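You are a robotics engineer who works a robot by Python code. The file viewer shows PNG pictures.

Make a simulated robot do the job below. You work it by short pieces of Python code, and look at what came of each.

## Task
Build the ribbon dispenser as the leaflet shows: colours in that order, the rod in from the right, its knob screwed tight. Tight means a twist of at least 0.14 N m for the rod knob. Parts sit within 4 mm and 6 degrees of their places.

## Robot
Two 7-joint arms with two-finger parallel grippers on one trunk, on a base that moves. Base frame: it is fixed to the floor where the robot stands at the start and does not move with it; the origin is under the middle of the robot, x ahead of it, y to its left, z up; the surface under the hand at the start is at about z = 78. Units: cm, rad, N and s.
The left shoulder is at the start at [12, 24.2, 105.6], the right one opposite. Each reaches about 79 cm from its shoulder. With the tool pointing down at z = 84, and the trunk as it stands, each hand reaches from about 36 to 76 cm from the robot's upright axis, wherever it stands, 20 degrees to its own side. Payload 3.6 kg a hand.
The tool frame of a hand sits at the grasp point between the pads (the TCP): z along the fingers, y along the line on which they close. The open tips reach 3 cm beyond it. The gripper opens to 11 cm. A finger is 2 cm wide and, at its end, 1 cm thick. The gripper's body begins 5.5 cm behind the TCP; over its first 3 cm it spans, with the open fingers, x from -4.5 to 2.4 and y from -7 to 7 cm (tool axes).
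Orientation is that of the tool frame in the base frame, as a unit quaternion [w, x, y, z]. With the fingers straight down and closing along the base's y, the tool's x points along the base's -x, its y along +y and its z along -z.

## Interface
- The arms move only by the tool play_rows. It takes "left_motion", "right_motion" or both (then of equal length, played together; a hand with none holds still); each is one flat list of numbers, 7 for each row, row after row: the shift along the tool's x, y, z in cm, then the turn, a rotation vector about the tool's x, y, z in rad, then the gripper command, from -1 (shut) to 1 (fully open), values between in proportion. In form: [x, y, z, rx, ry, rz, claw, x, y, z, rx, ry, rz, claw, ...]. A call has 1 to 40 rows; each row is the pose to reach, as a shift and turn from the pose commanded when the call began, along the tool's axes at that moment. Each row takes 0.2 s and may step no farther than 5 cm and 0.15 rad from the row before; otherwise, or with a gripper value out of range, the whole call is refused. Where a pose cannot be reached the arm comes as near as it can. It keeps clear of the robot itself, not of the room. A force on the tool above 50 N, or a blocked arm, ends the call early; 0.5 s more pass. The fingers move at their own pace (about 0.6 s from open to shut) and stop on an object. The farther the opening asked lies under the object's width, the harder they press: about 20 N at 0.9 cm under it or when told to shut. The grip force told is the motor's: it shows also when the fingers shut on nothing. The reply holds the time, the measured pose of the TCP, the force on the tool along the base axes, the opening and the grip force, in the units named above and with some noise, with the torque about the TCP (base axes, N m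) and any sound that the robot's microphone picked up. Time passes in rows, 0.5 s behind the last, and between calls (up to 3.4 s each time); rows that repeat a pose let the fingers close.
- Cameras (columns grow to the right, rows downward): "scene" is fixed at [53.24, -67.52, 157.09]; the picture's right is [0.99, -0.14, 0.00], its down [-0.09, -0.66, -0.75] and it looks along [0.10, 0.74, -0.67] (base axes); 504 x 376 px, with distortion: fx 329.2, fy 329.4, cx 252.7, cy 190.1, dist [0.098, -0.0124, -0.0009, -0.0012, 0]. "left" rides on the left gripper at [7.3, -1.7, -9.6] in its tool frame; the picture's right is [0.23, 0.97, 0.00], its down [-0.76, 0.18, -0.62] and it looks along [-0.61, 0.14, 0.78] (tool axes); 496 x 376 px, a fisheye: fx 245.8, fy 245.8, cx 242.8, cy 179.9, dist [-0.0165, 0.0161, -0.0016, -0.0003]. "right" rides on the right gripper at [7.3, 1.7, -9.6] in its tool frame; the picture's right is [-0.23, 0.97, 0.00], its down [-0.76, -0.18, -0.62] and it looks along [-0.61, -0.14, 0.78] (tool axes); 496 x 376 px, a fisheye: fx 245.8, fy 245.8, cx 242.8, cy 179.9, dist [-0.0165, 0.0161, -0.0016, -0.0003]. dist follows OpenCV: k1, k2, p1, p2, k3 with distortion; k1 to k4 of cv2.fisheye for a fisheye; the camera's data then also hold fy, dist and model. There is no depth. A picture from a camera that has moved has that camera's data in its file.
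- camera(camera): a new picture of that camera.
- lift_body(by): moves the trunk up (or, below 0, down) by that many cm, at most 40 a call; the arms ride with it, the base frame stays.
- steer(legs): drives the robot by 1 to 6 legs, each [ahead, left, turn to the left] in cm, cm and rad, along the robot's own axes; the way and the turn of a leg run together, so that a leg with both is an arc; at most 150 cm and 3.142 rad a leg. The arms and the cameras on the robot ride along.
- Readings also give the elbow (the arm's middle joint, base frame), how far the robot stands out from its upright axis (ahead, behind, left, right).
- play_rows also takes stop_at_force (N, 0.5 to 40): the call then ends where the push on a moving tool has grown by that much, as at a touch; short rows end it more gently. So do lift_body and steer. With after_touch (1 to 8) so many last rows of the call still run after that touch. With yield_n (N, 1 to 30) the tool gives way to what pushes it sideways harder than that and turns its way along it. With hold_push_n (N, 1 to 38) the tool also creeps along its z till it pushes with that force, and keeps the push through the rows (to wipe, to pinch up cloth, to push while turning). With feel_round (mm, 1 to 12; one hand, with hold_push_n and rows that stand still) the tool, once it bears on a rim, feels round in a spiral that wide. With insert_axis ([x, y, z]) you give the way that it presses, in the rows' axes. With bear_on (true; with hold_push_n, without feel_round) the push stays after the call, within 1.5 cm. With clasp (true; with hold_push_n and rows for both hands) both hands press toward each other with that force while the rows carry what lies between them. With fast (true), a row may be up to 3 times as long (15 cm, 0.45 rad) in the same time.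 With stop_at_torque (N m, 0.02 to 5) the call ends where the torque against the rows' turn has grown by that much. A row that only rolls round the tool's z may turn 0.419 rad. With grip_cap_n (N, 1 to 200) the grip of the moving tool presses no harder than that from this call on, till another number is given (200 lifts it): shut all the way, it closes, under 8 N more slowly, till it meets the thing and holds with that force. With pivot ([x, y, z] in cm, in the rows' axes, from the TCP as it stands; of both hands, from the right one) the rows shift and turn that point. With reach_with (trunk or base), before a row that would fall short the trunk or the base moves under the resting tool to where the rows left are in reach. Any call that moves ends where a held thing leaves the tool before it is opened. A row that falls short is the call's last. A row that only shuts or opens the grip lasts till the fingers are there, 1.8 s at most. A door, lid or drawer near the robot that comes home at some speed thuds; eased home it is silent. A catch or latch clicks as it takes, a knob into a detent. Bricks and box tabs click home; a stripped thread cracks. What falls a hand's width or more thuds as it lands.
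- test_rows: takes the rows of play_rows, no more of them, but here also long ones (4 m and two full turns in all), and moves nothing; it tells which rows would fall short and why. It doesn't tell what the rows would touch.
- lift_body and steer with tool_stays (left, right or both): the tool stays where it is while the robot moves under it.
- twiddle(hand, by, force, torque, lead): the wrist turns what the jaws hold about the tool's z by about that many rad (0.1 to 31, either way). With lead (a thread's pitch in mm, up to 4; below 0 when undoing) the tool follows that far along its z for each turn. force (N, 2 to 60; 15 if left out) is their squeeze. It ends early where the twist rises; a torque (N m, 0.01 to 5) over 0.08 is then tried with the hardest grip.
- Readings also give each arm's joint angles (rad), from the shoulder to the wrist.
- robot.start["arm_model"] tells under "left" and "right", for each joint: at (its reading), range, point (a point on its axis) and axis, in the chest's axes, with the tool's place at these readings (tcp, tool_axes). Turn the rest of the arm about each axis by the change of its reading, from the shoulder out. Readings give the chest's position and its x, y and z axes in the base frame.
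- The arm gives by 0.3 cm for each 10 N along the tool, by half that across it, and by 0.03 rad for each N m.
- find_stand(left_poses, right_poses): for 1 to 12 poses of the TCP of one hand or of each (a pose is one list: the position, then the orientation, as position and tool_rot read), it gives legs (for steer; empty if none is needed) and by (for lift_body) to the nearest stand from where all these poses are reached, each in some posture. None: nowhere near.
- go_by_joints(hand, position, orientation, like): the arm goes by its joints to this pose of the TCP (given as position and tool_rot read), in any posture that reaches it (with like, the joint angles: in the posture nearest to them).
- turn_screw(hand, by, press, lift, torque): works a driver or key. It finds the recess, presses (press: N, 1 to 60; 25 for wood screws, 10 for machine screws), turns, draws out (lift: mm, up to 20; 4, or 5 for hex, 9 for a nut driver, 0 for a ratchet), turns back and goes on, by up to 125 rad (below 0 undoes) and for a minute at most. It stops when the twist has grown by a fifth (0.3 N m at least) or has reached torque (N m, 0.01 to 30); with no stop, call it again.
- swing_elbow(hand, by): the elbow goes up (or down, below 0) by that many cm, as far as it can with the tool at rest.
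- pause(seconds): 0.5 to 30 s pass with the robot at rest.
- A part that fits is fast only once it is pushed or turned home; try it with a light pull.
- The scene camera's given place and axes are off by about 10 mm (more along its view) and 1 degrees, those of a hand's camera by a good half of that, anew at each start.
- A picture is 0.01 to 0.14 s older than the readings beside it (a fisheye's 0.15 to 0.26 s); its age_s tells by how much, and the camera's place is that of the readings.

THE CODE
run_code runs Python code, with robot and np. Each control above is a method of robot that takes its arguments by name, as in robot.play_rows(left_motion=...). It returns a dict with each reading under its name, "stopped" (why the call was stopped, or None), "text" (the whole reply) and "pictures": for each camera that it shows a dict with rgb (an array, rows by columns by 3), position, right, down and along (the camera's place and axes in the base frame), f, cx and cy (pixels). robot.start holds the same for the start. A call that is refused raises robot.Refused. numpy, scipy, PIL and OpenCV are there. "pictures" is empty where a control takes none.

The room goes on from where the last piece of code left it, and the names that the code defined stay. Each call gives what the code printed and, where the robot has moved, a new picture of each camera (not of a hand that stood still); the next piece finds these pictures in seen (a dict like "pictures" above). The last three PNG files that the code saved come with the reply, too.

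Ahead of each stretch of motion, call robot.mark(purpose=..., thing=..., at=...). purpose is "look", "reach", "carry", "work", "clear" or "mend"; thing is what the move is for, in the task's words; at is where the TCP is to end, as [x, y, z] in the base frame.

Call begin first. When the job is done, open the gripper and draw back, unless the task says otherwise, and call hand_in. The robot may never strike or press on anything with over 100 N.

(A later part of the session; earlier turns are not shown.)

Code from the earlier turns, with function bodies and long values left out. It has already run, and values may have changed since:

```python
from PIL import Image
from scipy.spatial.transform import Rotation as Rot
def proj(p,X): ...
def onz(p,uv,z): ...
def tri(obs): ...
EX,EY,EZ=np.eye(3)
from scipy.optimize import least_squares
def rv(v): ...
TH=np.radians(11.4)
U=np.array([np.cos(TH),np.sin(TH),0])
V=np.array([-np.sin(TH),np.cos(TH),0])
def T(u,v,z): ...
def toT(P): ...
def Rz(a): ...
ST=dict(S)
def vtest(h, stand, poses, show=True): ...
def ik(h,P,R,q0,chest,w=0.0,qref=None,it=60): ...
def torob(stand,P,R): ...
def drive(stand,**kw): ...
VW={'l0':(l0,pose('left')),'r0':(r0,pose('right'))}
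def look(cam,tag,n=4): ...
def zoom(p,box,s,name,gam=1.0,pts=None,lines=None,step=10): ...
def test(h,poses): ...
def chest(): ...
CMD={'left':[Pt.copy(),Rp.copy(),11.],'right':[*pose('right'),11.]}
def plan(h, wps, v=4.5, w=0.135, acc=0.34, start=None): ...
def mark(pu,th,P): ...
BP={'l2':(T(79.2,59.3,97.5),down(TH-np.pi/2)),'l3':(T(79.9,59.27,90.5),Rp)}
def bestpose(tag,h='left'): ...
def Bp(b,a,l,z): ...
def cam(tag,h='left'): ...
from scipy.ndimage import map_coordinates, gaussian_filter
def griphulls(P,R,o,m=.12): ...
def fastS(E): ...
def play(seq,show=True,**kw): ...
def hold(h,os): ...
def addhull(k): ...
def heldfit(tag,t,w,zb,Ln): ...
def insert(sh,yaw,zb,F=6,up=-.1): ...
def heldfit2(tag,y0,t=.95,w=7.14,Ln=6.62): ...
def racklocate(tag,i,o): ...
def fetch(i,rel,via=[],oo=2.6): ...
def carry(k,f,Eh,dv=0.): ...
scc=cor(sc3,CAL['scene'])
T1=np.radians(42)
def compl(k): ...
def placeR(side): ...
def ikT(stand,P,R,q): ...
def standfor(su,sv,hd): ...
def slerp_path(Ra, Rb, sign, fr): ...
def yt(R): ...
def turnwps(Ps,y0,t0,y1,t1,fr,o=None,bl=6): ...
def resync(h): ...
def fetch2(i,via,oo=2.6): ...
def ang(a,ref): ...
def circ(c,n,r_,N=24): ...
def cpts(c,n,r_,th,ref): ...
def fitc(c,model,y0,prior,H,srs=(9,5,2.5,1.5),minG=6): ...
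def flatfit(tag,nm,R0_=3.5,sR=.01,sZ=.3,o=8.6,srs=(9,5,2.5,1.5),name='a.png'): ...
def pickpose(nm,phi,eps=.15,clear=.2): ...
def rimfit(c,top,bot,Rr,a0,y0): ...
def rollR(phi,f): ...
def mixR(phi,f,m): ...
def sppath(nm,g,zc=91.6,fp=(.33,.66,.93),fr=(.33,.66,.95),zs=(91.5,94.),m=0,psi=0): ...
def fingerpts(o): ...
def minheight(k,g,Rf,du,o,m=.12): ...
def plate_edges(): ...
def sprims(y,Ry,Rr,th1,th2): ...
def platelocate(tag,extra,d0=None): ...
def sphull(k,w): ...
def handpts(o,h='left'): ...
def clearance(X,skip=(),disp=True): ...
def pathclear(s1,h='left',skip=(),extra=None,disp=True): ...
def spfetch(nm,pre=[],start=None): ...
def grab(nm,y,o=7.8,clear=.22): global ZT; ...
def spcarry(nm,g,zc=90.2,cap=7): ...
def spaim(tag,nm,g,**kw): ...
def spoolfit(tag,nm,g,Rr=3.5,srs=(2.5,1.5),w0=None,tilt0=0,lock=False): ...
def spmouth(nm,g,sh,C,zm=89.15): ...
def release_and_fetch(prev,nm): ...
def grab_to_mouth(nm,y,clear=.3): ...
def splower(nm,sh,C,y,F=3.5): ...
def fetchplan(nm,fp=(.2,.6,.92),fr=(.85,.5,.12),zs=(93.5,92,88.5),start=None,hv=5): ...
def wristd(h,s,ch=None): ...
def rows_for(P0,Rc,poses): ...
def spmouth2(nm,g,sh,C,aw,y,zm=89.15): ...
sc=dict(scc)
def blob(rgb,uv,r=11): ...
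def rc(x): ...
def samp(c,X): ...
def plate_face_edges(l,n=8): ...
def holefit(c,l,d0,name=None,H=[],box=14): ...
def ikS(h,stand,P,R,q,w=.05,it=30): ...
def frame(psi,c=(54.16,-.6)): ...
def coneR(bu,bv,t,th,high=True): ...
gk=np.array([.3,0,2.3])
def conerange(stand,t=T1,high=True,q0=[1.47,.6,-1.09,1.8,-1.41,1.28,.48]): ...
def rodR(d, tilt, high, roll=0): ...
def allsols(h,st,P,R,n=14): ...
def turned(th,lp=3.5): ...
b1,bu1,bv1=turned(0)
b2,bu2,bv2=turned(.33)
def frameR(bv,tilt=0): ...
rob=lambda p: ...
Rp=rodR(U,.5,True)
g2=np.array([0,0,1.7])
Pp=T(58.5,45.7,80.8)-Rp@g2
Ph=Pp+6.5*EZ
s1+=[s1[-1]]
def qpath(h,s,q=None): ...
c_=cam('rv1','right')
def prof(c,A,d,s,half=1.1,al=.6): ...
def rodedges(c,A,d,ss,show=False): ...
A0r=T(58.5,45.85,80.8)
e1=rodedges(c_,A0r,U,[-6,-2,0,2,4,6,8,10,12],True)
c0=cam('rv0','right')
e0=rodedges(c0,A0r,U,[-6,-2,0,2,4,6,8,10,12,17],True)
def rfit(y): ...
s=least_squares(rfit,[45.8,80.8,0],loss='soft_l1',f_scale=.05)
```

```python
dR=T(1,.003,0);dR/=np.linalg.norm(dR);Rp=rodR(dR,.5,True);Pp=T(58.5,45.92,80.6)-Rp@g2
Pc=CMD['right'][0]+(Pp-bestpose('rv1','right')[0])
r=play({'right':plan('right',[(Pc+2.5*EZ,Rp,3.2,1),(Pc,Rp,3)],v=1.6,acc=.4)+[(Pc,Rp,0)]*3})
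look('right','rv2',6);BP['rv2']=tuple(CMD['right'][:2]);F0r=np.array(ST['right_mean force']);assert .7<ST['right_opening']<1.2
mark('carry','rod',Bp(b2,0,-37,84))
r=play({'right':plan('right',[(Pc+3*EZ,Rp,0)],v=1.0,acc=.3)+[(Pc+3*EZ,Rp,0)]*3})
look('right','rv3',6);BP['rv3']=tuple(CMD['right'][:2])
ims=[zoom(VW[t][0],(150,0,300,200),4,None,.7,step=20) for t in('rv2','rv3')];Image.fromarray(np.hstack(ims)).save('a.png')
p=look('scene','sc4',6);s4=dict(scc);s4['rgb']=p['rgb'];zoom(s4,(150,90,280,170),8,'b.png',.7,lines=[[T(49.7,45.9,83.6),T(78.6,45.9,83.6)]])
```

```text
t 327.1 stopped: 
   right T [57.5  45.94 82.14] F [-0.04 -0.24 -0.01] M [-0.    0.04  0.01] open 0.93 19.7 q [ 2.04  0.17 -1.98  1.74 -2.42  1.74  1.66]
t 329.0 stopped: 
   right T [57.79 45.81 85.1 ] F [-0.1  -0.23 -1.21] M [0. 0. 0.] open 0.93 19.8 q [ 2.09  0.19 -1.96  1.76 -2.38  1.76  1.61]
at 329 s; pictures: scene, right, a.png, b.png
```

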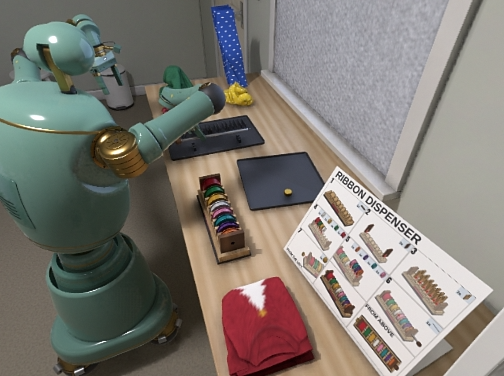

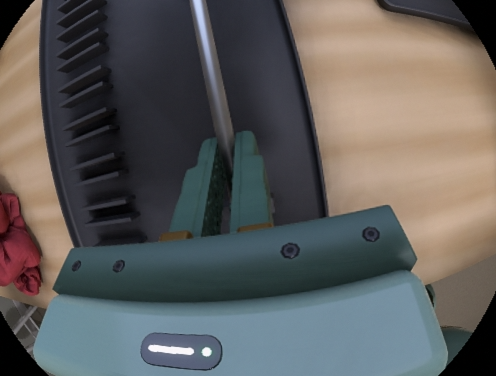

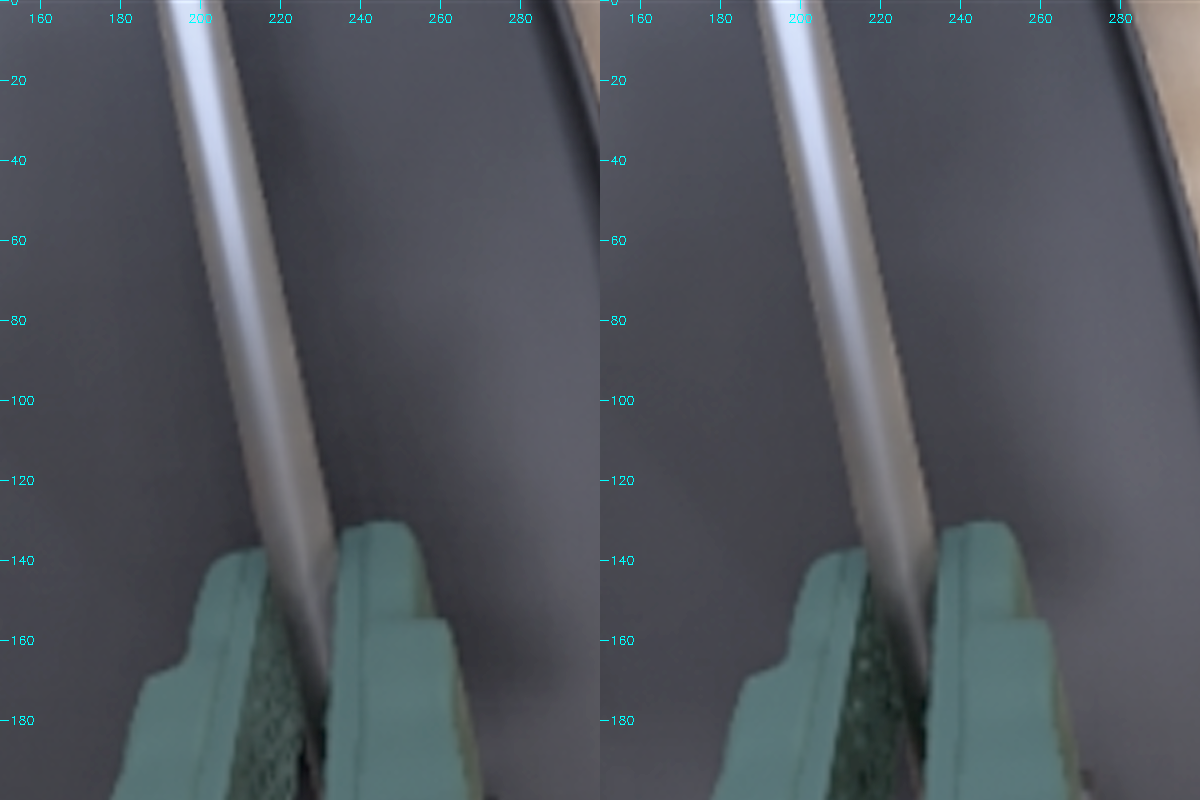

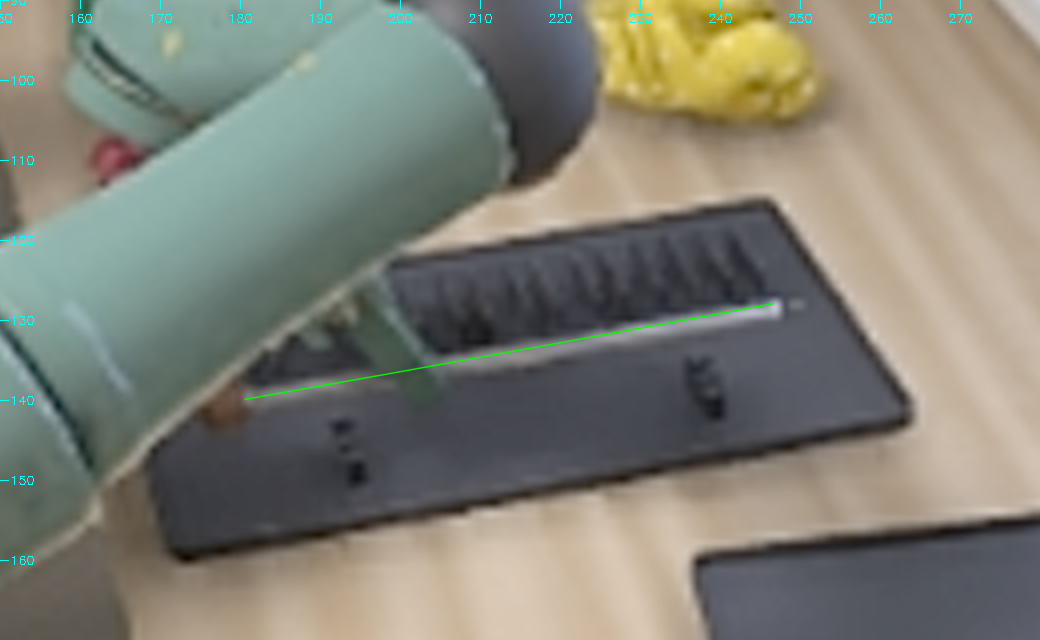

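```python
def cone(th,l=15.7,g=None):
    R=coneR(bu2,bv2,T1,th);return Bp(b2,0,l,83.95)-R@(gk if g is None else g),R
Ri=rodR(bv2,.5,True)
for st in[(8,15,-.4),(7.5,18,-.45),(9,18,-.4)]:
    print('--',st)
    fr=[(Bp(b1,0,-13.3,94),frameR(bv1)),(Bp(b1,0,-13.3,82.6),frameR(bv1)),(Bp(b2,0,-13.3,82.6),frameR(bv2)),(Bp(b2,0,-13.3,93),frameR(bv2))]
    vtest('left',st,fr)
    vtest('left',st,[cone(0,19),cone(0),cone(.5),cone(1.05),cone(.5),cone(0),cone(-.5),cone(-.8),cone(-1.05)])
    vtest('right',st,[(Bp(b2,0,-10,97),rodR(T(1,0,0),.5,True)),(Bp(b2,0,-43,95)-Ri@g2,Ri),(Bp(b2,0,-43,84)-Ri@g2,Ri),(Bp(b2,0,-16,84)-Ri@g2,Ri)])
    print(conerange(st)[0])
```

```text
-- (8, 15, -0.4)
(8, 15, -0.4) left hand would fall short: row 1, 2, 3, 4 (row 1: the arm would meet the other arm; short by 16.4 cm and 0.07 rad; the last pose is in reach with the trunk moved by -15.0 cm; with reach_with the robot looks for a place from which the rows are in reach)
(8, 15, -0.4) every row is in reach
(8, 15, -0.4) every row is in reach
[(1.3, 95, np.float64(0.46)), (-1.0, 99, np.float64(0.13))]
-- (7.5, 18, -0.45)
(7.5, 18, -0.45) left hand would fall short: row 1, 2, 3, 4 (row 1: the arm would meet the other arm; short by 17.1 cm and 0.087 rad; the last pose is in reach with the trunk moved by -15.0 cm; with reach_with the robot looks for a place from which the rows are in reach)
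(7.5, 18, -0.45) every row is in reach
(7.5, 18, -0.45) every row is in reach
[(1.3, 95, np.float64(0.45)), (-0.9, 99, np.float64(0.13))]
-- (9, 18, -0.4)
(9, 18, -0.4) left hand would fall short: row 1, 2, 3, 4 (row 1: the arm would meet the other arm; short by 19.3 cm and 0.087 rad; the last pose is in reach with the trunk moved by -15.0 cm; with reach_with the robot looks for a place from which the rows are in reach)
(9, 18, -0.4) every row is in reach
(9, 18, -0.4) every row is in reach
[(1.3, 94, np.float64(0.43)), (-1.0, 97, np.float64(0.08))]
at 329 s; pictures: scene
```

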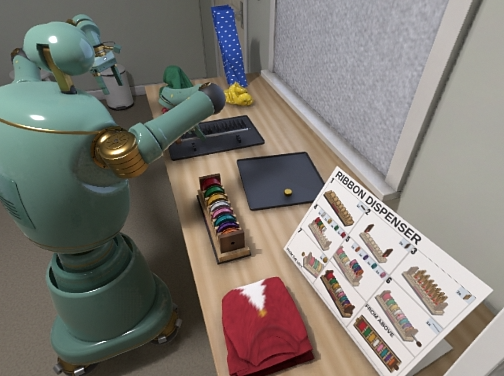

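```python
S1=(7.5,16,-.38)
def asnow(st,P,R):
    x,y,hd=ST['robot x, y, heading'];p,r=torob(st,P,R);return np.array([x,y,0])+Rz(hd)@p,Rz(hd)@r
TIP=g2+Rp.T@dR*21.5;RD=Rp.T@dR   # tip and direction in the right tool's frame
Pw,Rw=asnow(S1,Bp(b2,0,-42.5,95)-Ri@g2,Ri);P,R,_=CMD['right'];print(toT(Pw))
s1=plan('right',[(P+7*EZ,R,0,5),(Pw,Rw,0)],v=3,w=.12,acc=.2);print(len(s1));r=test('right',s1)
print([toT(p+R_@TIP).round().tolist() for p,R_,o in s1[::2]]);print(qpath('right',s1)[::4].round(2))
assert 'every' in r['text']
r=play({'right':s1})
fr=[(Bp(b1,0,-13.3,94),frameR(bv1)),(Bp(b1,0,-13.3,82.6),frameR(bv1)),(Bp(b2,0,-13.3,82.6),frameR(bv2)),(Bp(b2,0,-13.3,93),frameR(bv2))]
r=vtest('left',S1,fr)
```

```text
[72.45 12.58 96.49]
25
every row is in reach
[[80.0, 46.0, 84.0], [80.0, 46.0, 87.0], [81.0, 46.0, 90.0], [81.0, 48.0, 91.0], [80.0, 49.0, 92.0], [79.0, 50.0, 92.0], [76.0, 49.0, 93.0], [73.0, 48.0, 93.0], [70.0, 45.0, 94.0], [66.0, 42.0, 94.0], [63.0, 37.0, 95.0], [60.0, 33.0, 95.0], [60.0, 31.0, 95.0]]
[[  2.1    0.2   -1.95   1.76  -2.37   1.76   1.61   0.    58.63  20.53 112.11]
 [  2.24   0.31  -1.9    1.87  -2.29   1.77   1.46   0.    59.02  16.67 116.07]
 [  2.29   0.69  -1.91   2.13  -2.27   1.52   1.04   0.    60.77   4.9  115.45]
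 [  2.31   1.07  -1.91   2.18  -2.03   1.29   0.32   0.    58.61  -6.43 112.22]
 [  2.31   1.31  -1.88   2.01  -1.68   1.36  -0.64   0.    55.43 -12.34 109.47]
 [  2.31   1.35  -1.87   1.71  -1.56   1.72  -1.56   0.    54.68 -13.34 108.89]
 [  2.3    1.32  -1.87   1.54  -1.62   1.96  -2.01   0.    55.19 -12.69 109.17]]
t 334.5 stopped: 
   right T [72.4  12.51 96.58] F [-0.23  0.86 -0.6 ] M [ 0.    0.02 -0.01] open 0.93 20.1 q [ 2.41  1.32 -2.02  1.54 -1.57  1.92 -2.  ]
(7.5, 16, -0.38) every row is in reach
at 334 s; pictures: scene, right
```

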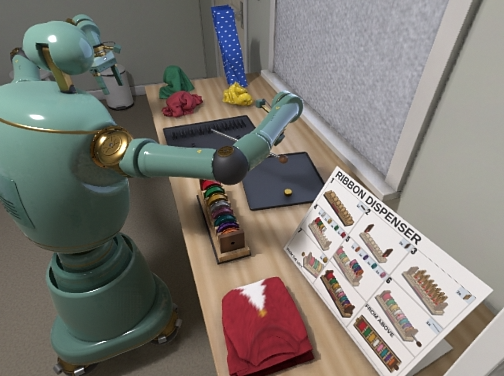

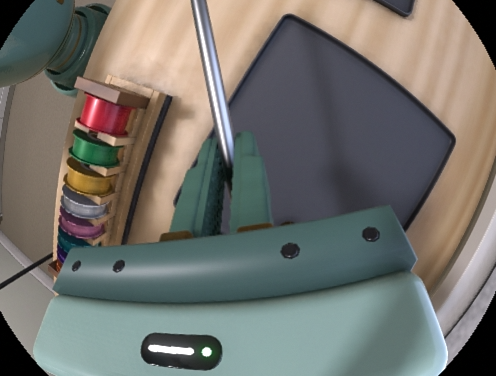

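```python
cr=cam('rr','right')
LL,e=tri([(cr,np.array([392,122.5])),(sc,np.array([283.3,248.5]))]);print(toT(LL),e)
LT,e=tri([(cr,np.array([477.5,261])),(sc,np.array([336.5,165.5]))]);print(toT(LT),e)
x,y,hd=ST['robot x, y, heading'];P,R,_=CMD['right']
pts=np.r_[handpts(1,'right'),np.array(circ(g2-RD*11.5,RD,1.5,12))];W=P+pts@R.T;Wr=(W-[x,y,0])@Rz(hd)
Bt=T(S1[0],S1[1],0);ed=np.cross(LT-LL,EZ);ed=ed/np.linalg.norm(ed)*np.sign(-ed@V)
sheet=np.array([LL+a*(LT-LL)+b*ed for a in np.linspace(0,1,31) for b in np.arange(0,40,1.)])
from scipy.spatial import cKDTree
kd=cKDTree(sheet);out=[]
for f in np.linspace(0,1,21):
    X=np.array([x,y,0])+f*(Bt-[x,y,0])+Wr@Rz(hd+f*(TH+S1[2]-hd)).T;out.append(round(kd.query(X)[0].min(),1))
print(out)
```

```text
[ 69.04 -17.6   78.73] [array([0.2, 0.1]), array([-0. ,  0.2])]
[ 84.16 -15.05 104.29] [array([0.4, 0.1]), array([0.1, 0.3])]
[np.float64(18.7), np.float64(15.6), np.float64(12.4), np.float64(9.5), np.float64(6.9), np.float64(5.0), np.float64(5.3), np.float64(7.2), np.float64(7.8), np.float64(9.6), np.float64(11.6), np.float64(13.8), np.float64(16.0), np.float64(18.3), np.float64(20.7), np.float64(23.0), np.float64(25.3), np.float64(27.6), np.float64(30.0), np.float64(32.4), np.float64(35.0)]
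at 334 s; pictures: none, as the robot has not moved
```

```python
r=drive(S1)
x_,y_,hd_=ST['robot x, y, heading'];print(toT(np.array([x_,y_,0])),hd_-TH)
for h in('left','right'): resync(h);print(h,toT(CMD[h][0]))
look('left','lw',6);BP['lw']=tuple(CMD['left'][:2]);look('right','rw',6);BP['rw']=tuple(CMD['right'][:2])
p=look('scene','sc5',6);s5=dict(scc);s5['rgb']=p['rgb'];P,R=bestpose('rw','right')
zoom(s5,(140,160,300,340),6,'a.png',.7,pts=proj(s5,np.array([P+R@TIP,P+R@(TIP-1.3*RD),P+R@(g2-9*RD)])))
```

```text
t 337.4 stopped: None
  left T [ 56.97  27.52 102.02] F [0.5, 0.3, -0.3] M [0.01, 0.0, 0.0] open 8.4 0.0 q [ 1.99  1.23 -1.18  2.17 -1.97  2.22 -0.95]
  right T [ 39.55 -40.3   96.71] F [-0.7, 0.3, -0.7] M [-0.01, 0.01, -0.02] open 0.93 20.4 q [ 2.41  1.32 -2.02  1.54 -1.57  1.92 -2.  ]
[ 7.99 16.39  0.  ] -0.36596753472735355
left [ 57.03  27.6  102.06]
right [ 39.58 -40.34  96.62]
at 337 s; pictures: scene, right, left, a.png
```

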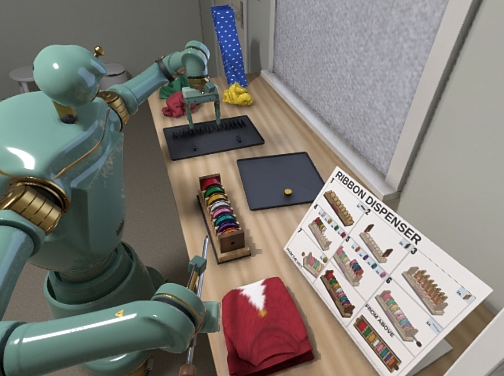

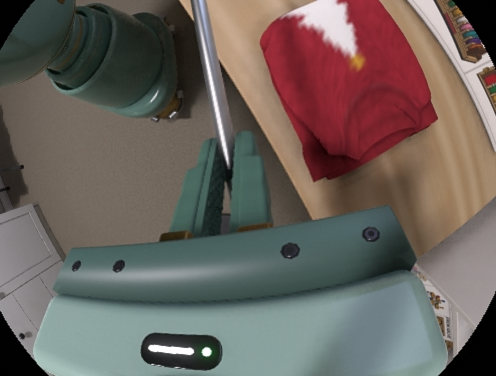

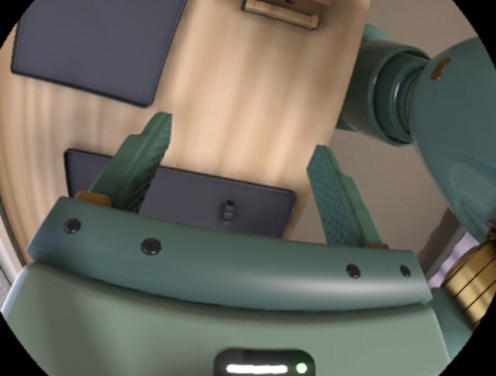

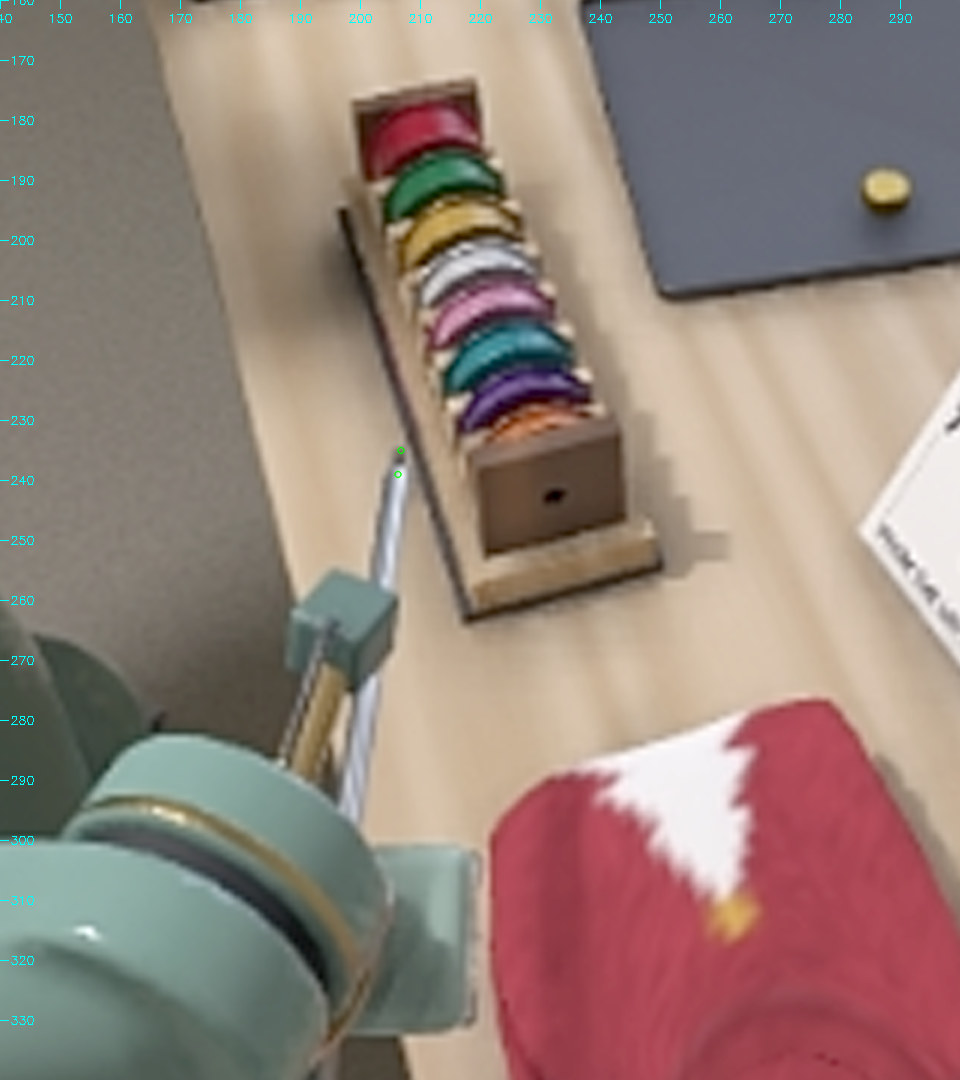

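```python
LG=-13.3;Rf=frameR(bv1);Pf=Bp(b1,0,LG,92)
sl=plan('left',[(Bp(b1,0,0,97),Rf,11,8),(Pf,Rf,11)],v=3.8,w=.12,acc=.3)
Pr=Bp(b2,0,-42.8,84.3)-Ri@g2
sr_=plan('right',[(Pr,Ri,0)],v=1.6,acc=.25);sl+=[sl[-1]]
print(len(sl),len(sr_));r1=test('left',sl+[(Pf-9.4*EZ,Rf)]);r2=test('right',sr_);print(qpath('left',sl)[::4].round(2))
assert 'every' in r1['text'] and 'every' in r2['text']
mark('reach','ribbon dispenser base',Pf-9.4*EZ)
r=play({'left':sl,'right':sr_})
look('left','f0',6);BP['f0']=tuple(CMD['left'][:2]);c_=cam('f0')
def framelines(b): return [[Bp(b,a,l,81) for a,l in[(-4.53,0),(-4.53,-15.7),(4.53,-15.7),(4.53,0)]],[Bp(b,a,l,87.37) for a,l in[(-3.57,-13.07),(-3.57,-14.43),(3.57,-14.43),(3.57,-13.07),(-3.57,-13.07)]],circ(Bp(b,0,-14.43,83.95),Bp(b,0,1,0)-Bp(b,0,0,0),.57,16)]
zoom(c_,(130,0,380,250),4.5,'a.png',.75,lines=framelines(b1),step=20)
```

```text
15 10
every row is in reach
every row is in reach
[[  1.99   1.18  -1.18   2.17  -1.97   2.21  -0.91   0.    50.46  55.71 108.71]
 [  1.98   0.73  -1.28   2.05  -2.09   2.19  -0.61   0.    57.34  43.27 109.7 ]
 [  2.     0.23  -1.43   1.63  -2.16   2.15  -0.53   0.    57.65  27.7  110.63]
 [  1.96  -0.19  -1.52   1.06  -2.17   2.02  -0.64   0.    52.43  15.93 108.97]]
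t 340.6 stopped: 
   left T [ 54.14 -13.85  91.96] F [-0.71 -0.47  0.2 ] M [-0.01  0.01  0.02] open 11.02 0.0 q [ 1.94 -0.23 -1.5   1.   -2.22  2.04 -0.67]
   right T [ 38.72 -41.46  85.83] F [-0.2   0.04 -0.5 ] M [-0.03 -0.    0.  ] open 0.93 19.9 q [ 2.16  1.36 -2.04  1.55 -1.48  1.62 -2.01]
at 341 s; pictures: scene, right, left, a.png
```

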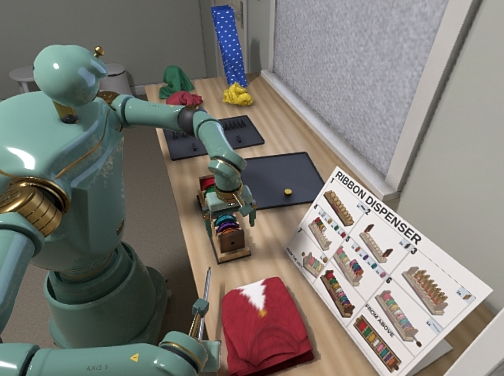

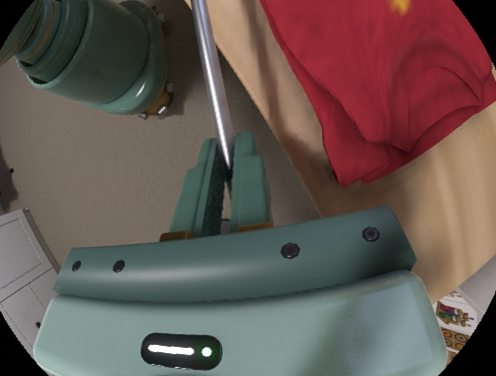

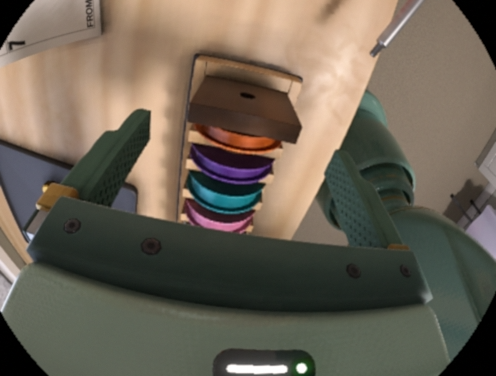

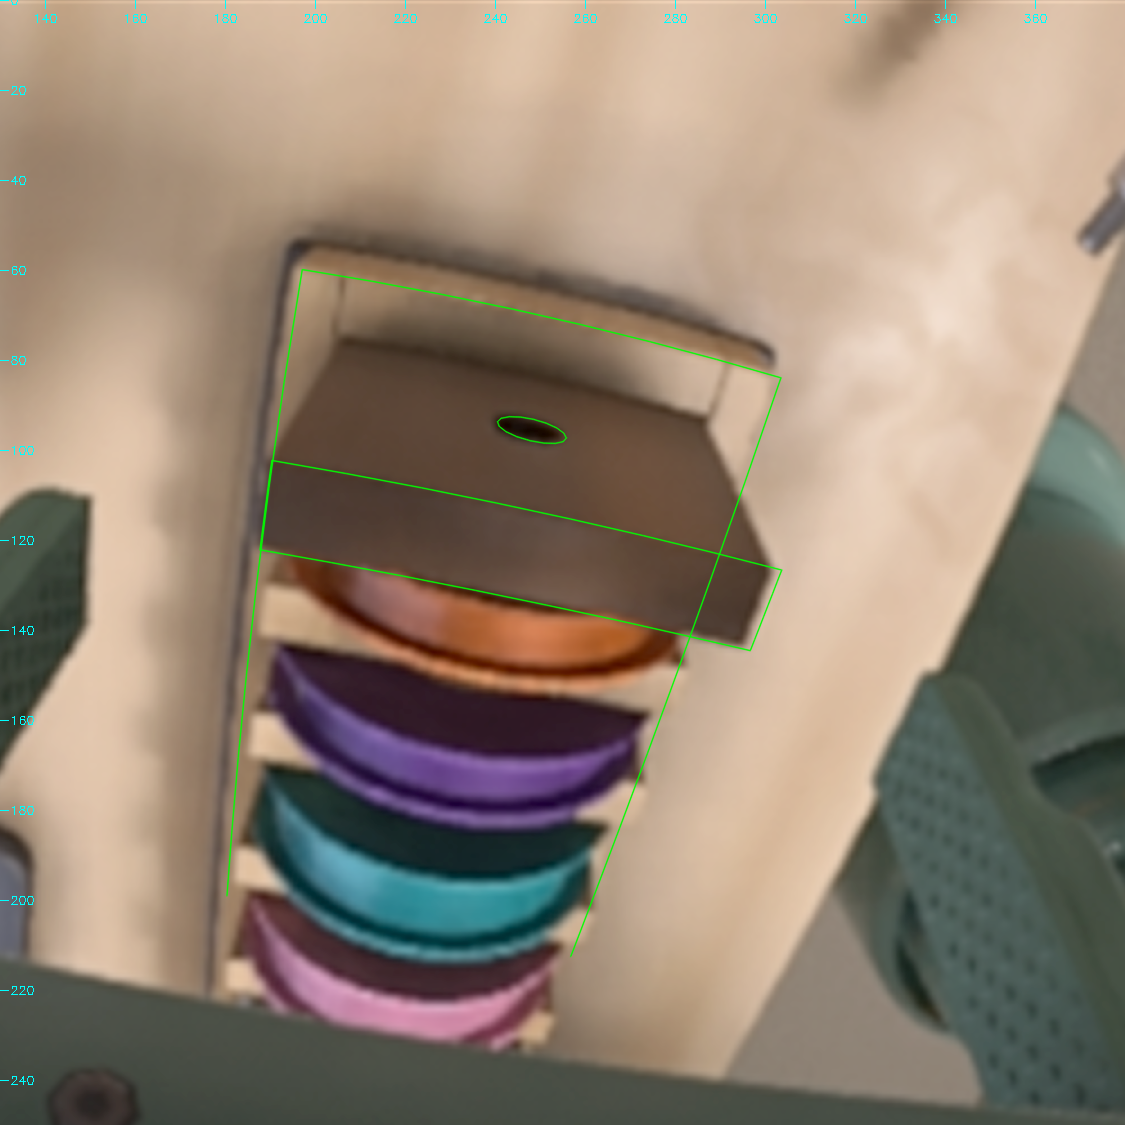

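```python
print('table edge',toT(onz(c_,np.array([[378,5],[357,100],[323,180],[291,239.]]),77.8)))
BP['f0r']=tuple(CMD['right'][:2]);look('right','f0r',4)
zoom(c_,(355,0,430,75),12,'b.png',.8,step=5)
P,R,_=CMD['left'];P1=Bp(b1,.05,LG,82.8)
r=play({'left':plan('left',[(P1,R,11)],v=1.2,acc=.4)},stop_at_force=6)
if not r['stopped'] or ST['left_position'][2]<83.2:
    r=play({'left':hold('left',[7.5,7.5,7.5,7.5])},grip_cap_n=200)
look('left','f1',6);BP['f1']=tuple(CMD['left'][:2]);zoom(cam('f1'),(80,0,496,250),2.7,'a.png',.75,lines=framelines(b1),step=20)
```

```text
table edge [[ 43.88 -25.99  77.8 ]
 [ 42.38 -15.7   77.8 ]
 [ 41.99  -4.75  77.8 ]
 [ 41.94   7.31  77.8 ]]
t 344.9 stopped: 
   left T [ 54.23 -13.74  82.82] F [ 0.92  0.53 -0.4 ] M [-0.01 -0.04  0.04] open 11.02 0.0 q [ 1.74 -0.22 -1.53  1.01 -2.31  1.9  -0.59]
t 346.1 stopped: 
   left T [ 54.23 -13.75  82.82] F [-0.98  0.94  0.18] M [0.04 0.06 0.02] open 9.21 19.7 q [ 1.74 -0.22 -1.53  1.   -2.31  1.9  -0.6 ]
at 346 s; pictures: scene, left, b.png, a.png
```

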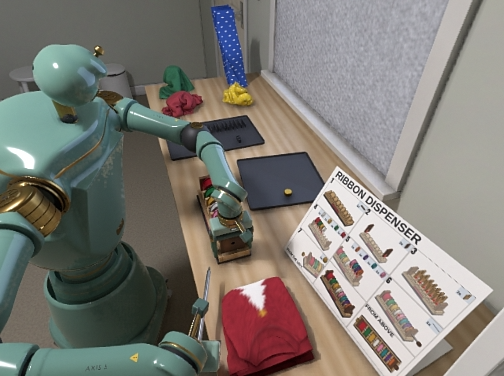

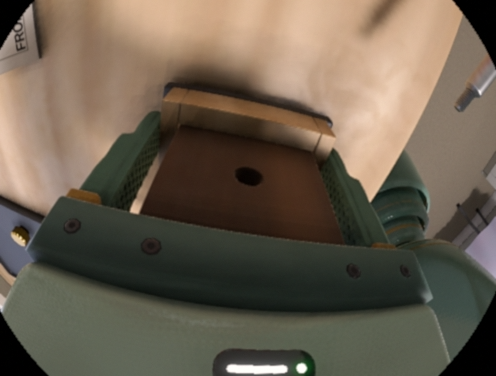

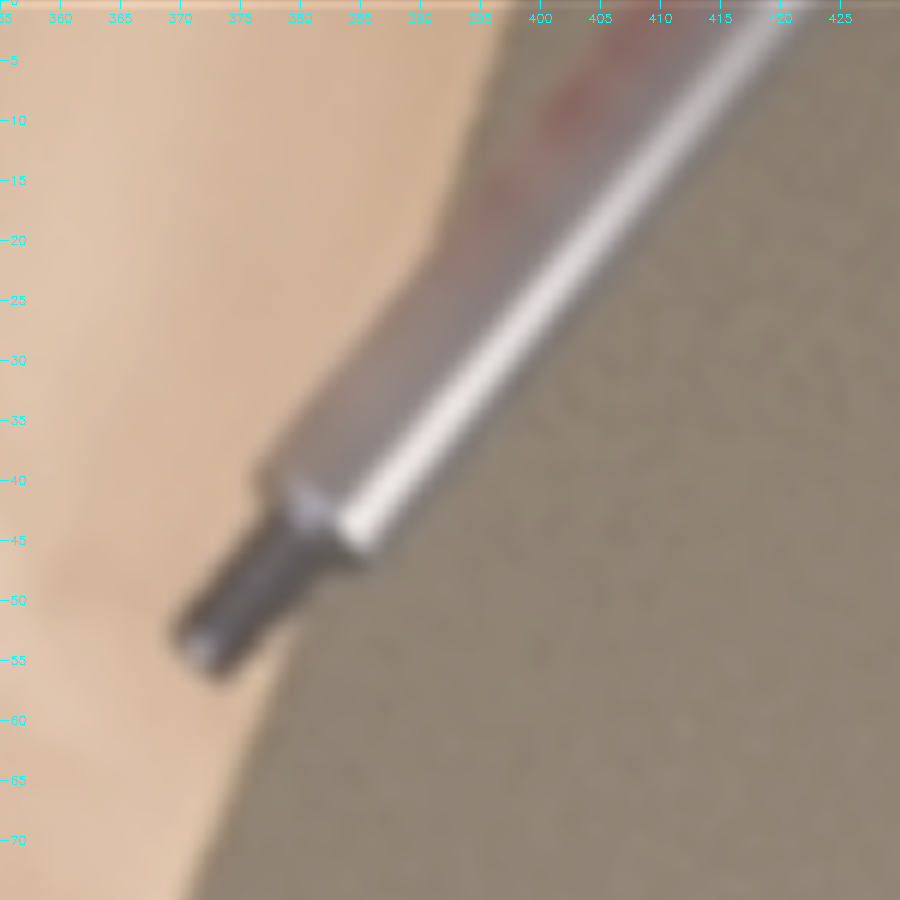

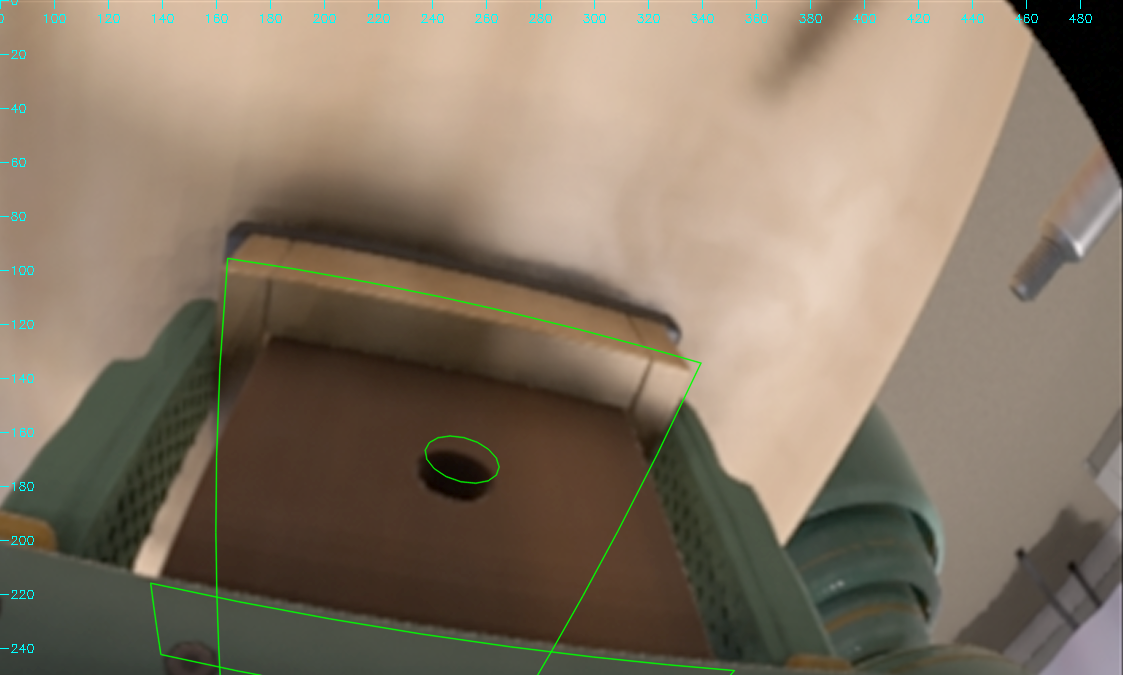

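```python
c1=cam('f1');zoom(c1,(440,50,496,120),14,'b.png',.8,step=5)
cr2=cam('f0r','right');zoom(cr2,(180,0,400,200),5,'a.png',.7,step=20,lines=[[T(u,-15,77.8),T(u,-55,77.8)] for u in(41,42)]+[[T(46,-24,82),T(46,-50,82)]])
print('edge',toT(onz(c1,np.array([[463,15],[436,90],[403,152],[371,200.]]),77.8)))
Pq,Rq=bestpose('f0r','right');print('pred tip',toT(Pq+Rq@TIP))
X,e=tri([(c_,np.array([371.3,54.6])),(c1,np.array([458.3,108.5]))]);print(toT(X),e)
```

```text
edge [[ 41.88 -26.89  77.8 ]
 [ 41.65 -20.75  77.8 ]
 [ 41.73 -15.18  77.8 ]
 [ 41.92  -9.99  77.8 ]]
pred tip [ 46.05 -20.51  84.36]
[ 46.4  -20.69  84.42] [array([-0.6,  1.5]), array([ 1.3, -2.4])]
at 346 s; pictures: b.png, a.png
```

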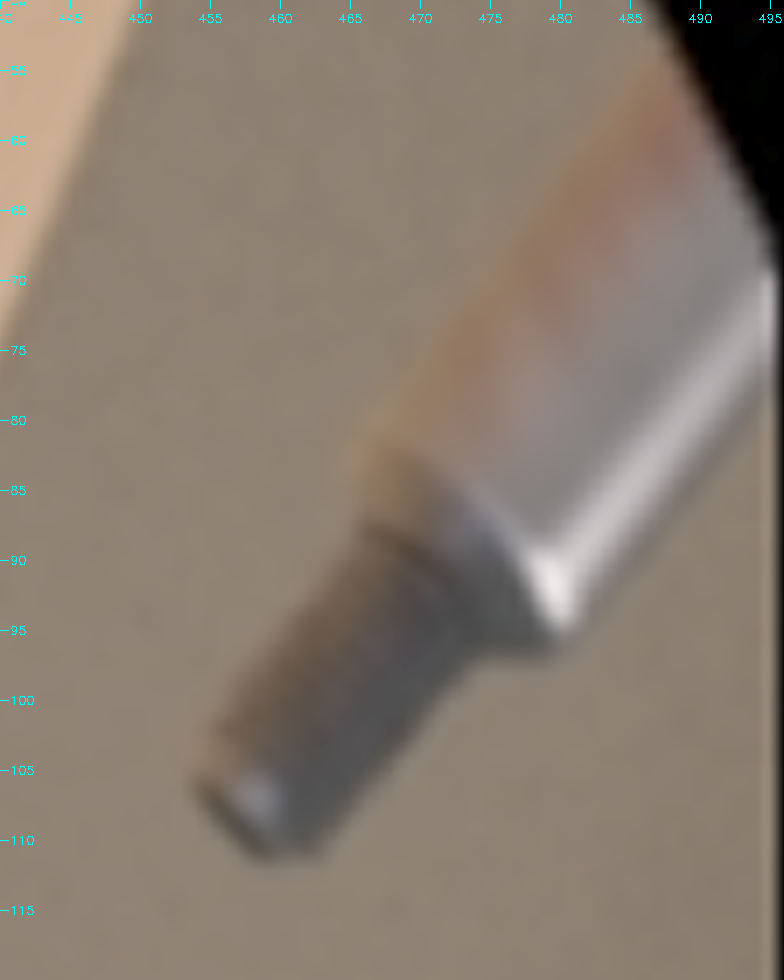

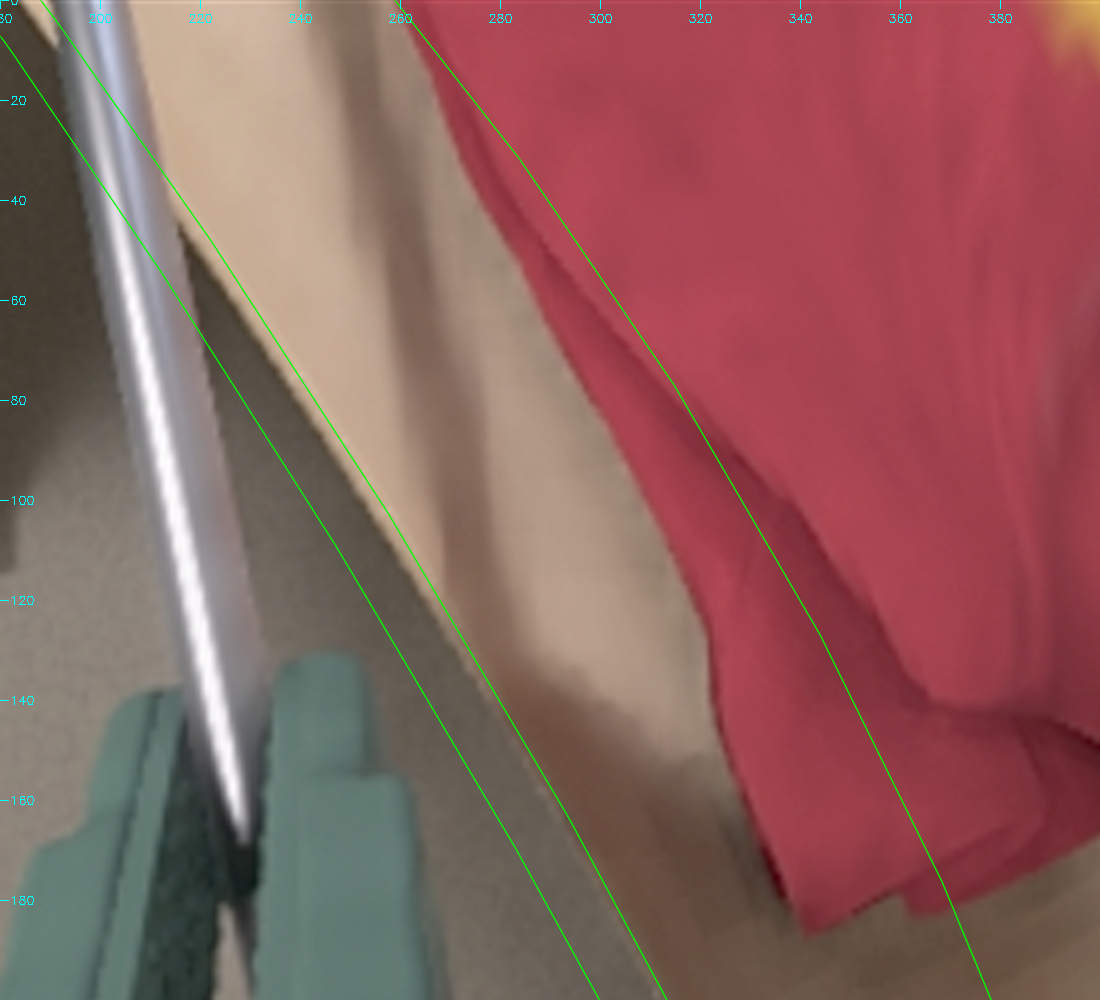

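```python
pv=Bp(b1,0,2.5,0);P,R,o=CMD['left']
fs=np.cumsum([.3,.6,1,1,1,1,1,1,1,1,1,.6,.3]);fs/=fs[-1]
sl=[(pv+Rz(-.32*f)@(P-pv),Rz(-.32*f)@R,o) for f in fs];r1=test('left',sl);assert 'every' in r1['text']
mark('work','ribbon dispenser base',sl[-1][0])
r=play({'left':sl+[sl[-1]]},stop_at_force=16)
b2,bu2,bv2=turned(.32,2.5)
look('left','f2',6);BP['f2']=tuple(CMD['left'][:2]);zoom(cam('f2'),(80,0,420,250),3.3,'a.png',.75,lines=framelines(b2),step=20)
```

```text
every row is in reach
t 349.1 stopped: 
   left T [ 49.49 -13.11  82.72] F [ 4.45 -1.71  0.  ] M [-0.06 -0.17  0.94] open 9.48 20.3 q [ 1.75 -0.19 -1.57  1.23 -2.29  1.88 -0.69]
at 349 s; pictures: scene, left, a.png
```

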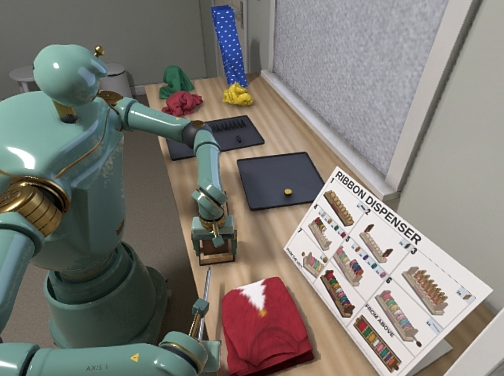

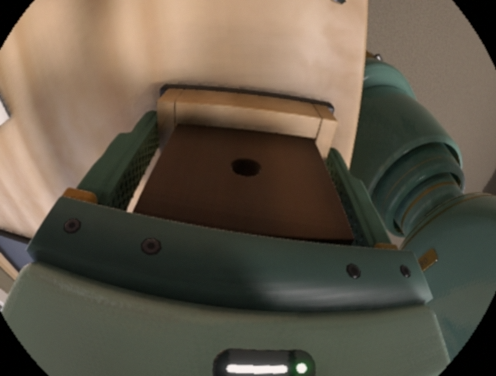

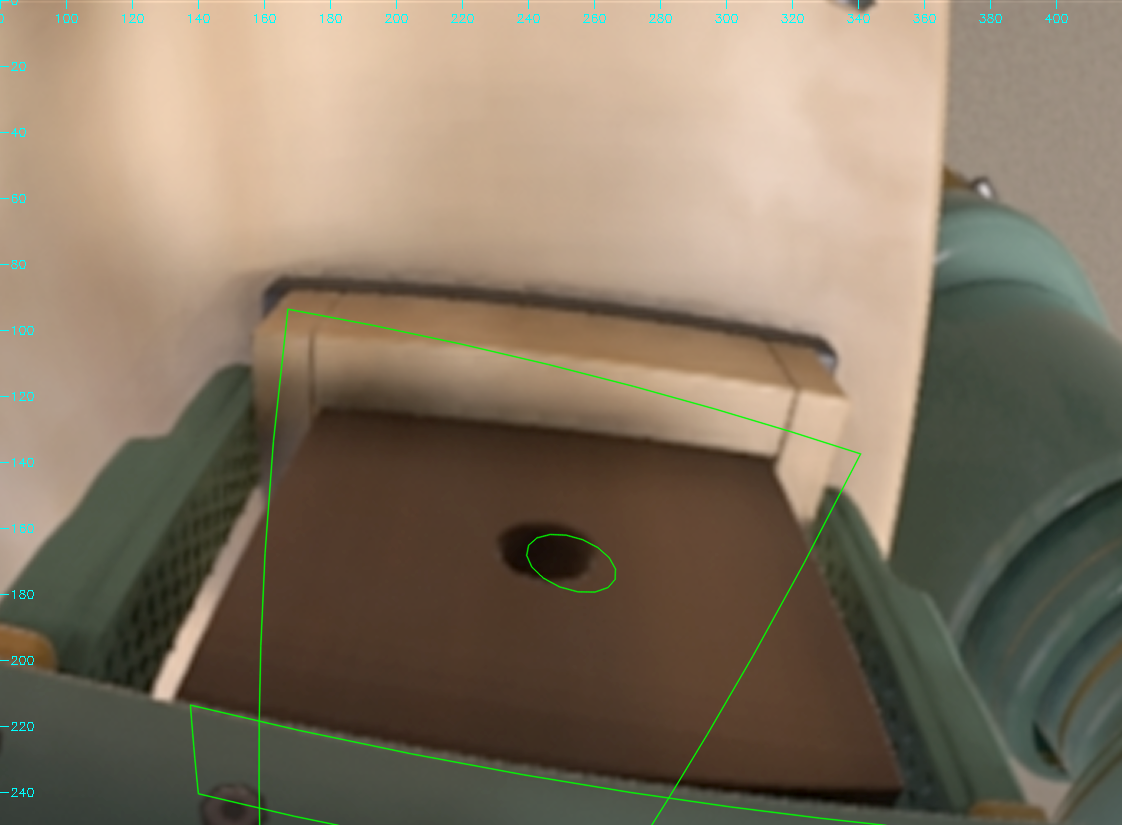

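```python
def endmodel(y,s=-1):
    b=y[:3];dz=y[3];E=[(Bp(b,-3.57,s*14.43,81.4+dz),Bp(b,-3.57,s*14.43,86.5+dz),10),(Bp(b,3.57,s*14.43,81.4+dz),Bp(b,3.57,s*14.43,86.5+dz),10),(Bp(b,-3.5,s*14.52,81+dz),Bp(b,3.5,s*14.52,81+dz),14),(Bp(b,-4.5,s*15.7,81+dz),Bp(b,4.5,s*15.7,81+dz),14),(Bp(b,-3.57,s*14.43,87.37+dz),Bp(b,3.57,s*14.43,87.37+dz),10)]
    Xs,D,I=fastS(E);return Xs,D
def holemodel(C,bu,R_,n=28):
    th=np.linspace(0,2*np.pi,n,endpoint=False)
    return C+R_*(np.cos(th)[:,None]*bu+np.sin(th)[:,None]*EZ),.02*(-np.sin(th)[:,None]*bu+np.cos(th)[:,None]*EZ)
def endfit(tag,ps0,H0,o=9.3,s=-1,h='left',name='a.png',box=(100,40,400,250),srs=(8,4,2.5,1.5),extra=[]):
    c=cam(tag,h);P,R=bestpose(tag,h);H=griphulls(P,R,o)+extra
    def cv(y): return np.array([y[0]+s*14.43*np.sin(y[2]),y[1]-s*14.43*np.cos(y[2]),y[2],y[3]])
    def model(y):
        z=cv(y);Xs,D=endmodel(z,s);X2,D2=holemodel(Bp(z,0,s*14.43,y[4]+y[3]),Bp(z,1,0,0)-Bp(z,0,0,0),y[5]);return np.r_[Xs,X2],np.r_[D,D2]
    y,n,e=fitc(c,model,[H0[0],H0[1],ps0,0,83.95,.57],lambda y:[y[3]/.15*.5,(y[4]-83.95)/.1*.5,(y[5]-.57)/.03*.5],H,srs,4)
    z=cv(y);print('hole',y[:2].round(2),'z %.2f R %.3f'%(y[4]+y[3],y[5]),'yaw %.3f dz %.2f'%(y[2],y[3]),'centre',z[:2].round(2),n,round(e,2))
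    if name: zoom(c,box,3.8,name,.7,pts=proj(c,model(y)[0]),step=20)
    return z,y
z1,y1=endfit('f1',-.007,(54.1,-14.9),name='b.png')
Hh=toT(onz(cam('f2'),np.array([[245.5,167.]]),83.95)[0]);print(Hh)
z2,y2=endfit('f2',-.19,Hh,o=9.5)
p=look('scene','sc6',6);s6=dict(scc);s6['rgb']=p['rgb']
zoom(s6,(170,160,300,340),6,'c.png',.7,lines=[[Bp(z2,a,l,78.2) for a,l in[(-5.03,16),(-5.03,-16),(5.03,-16),(5.03,16)]],[Bp(z2,0,-14.4,83.9),Bp(z2,0,-45,83.9)]])
```

```text
hole [ 54.13 -14.81] z 84.05 R 0.611 yaw -0.005 dz -0.07 centre [54.21 -0.38] 73 0.4
[ 49.05 -14.32  83.95]
hole [ 49.04 -14.63] z 84.35 R 0.588 yaw -0.212 dz 0.33 centre [52.08 -0.52] 68 0.63
at 349 s; pictures: b.png, a.png, c.png
```

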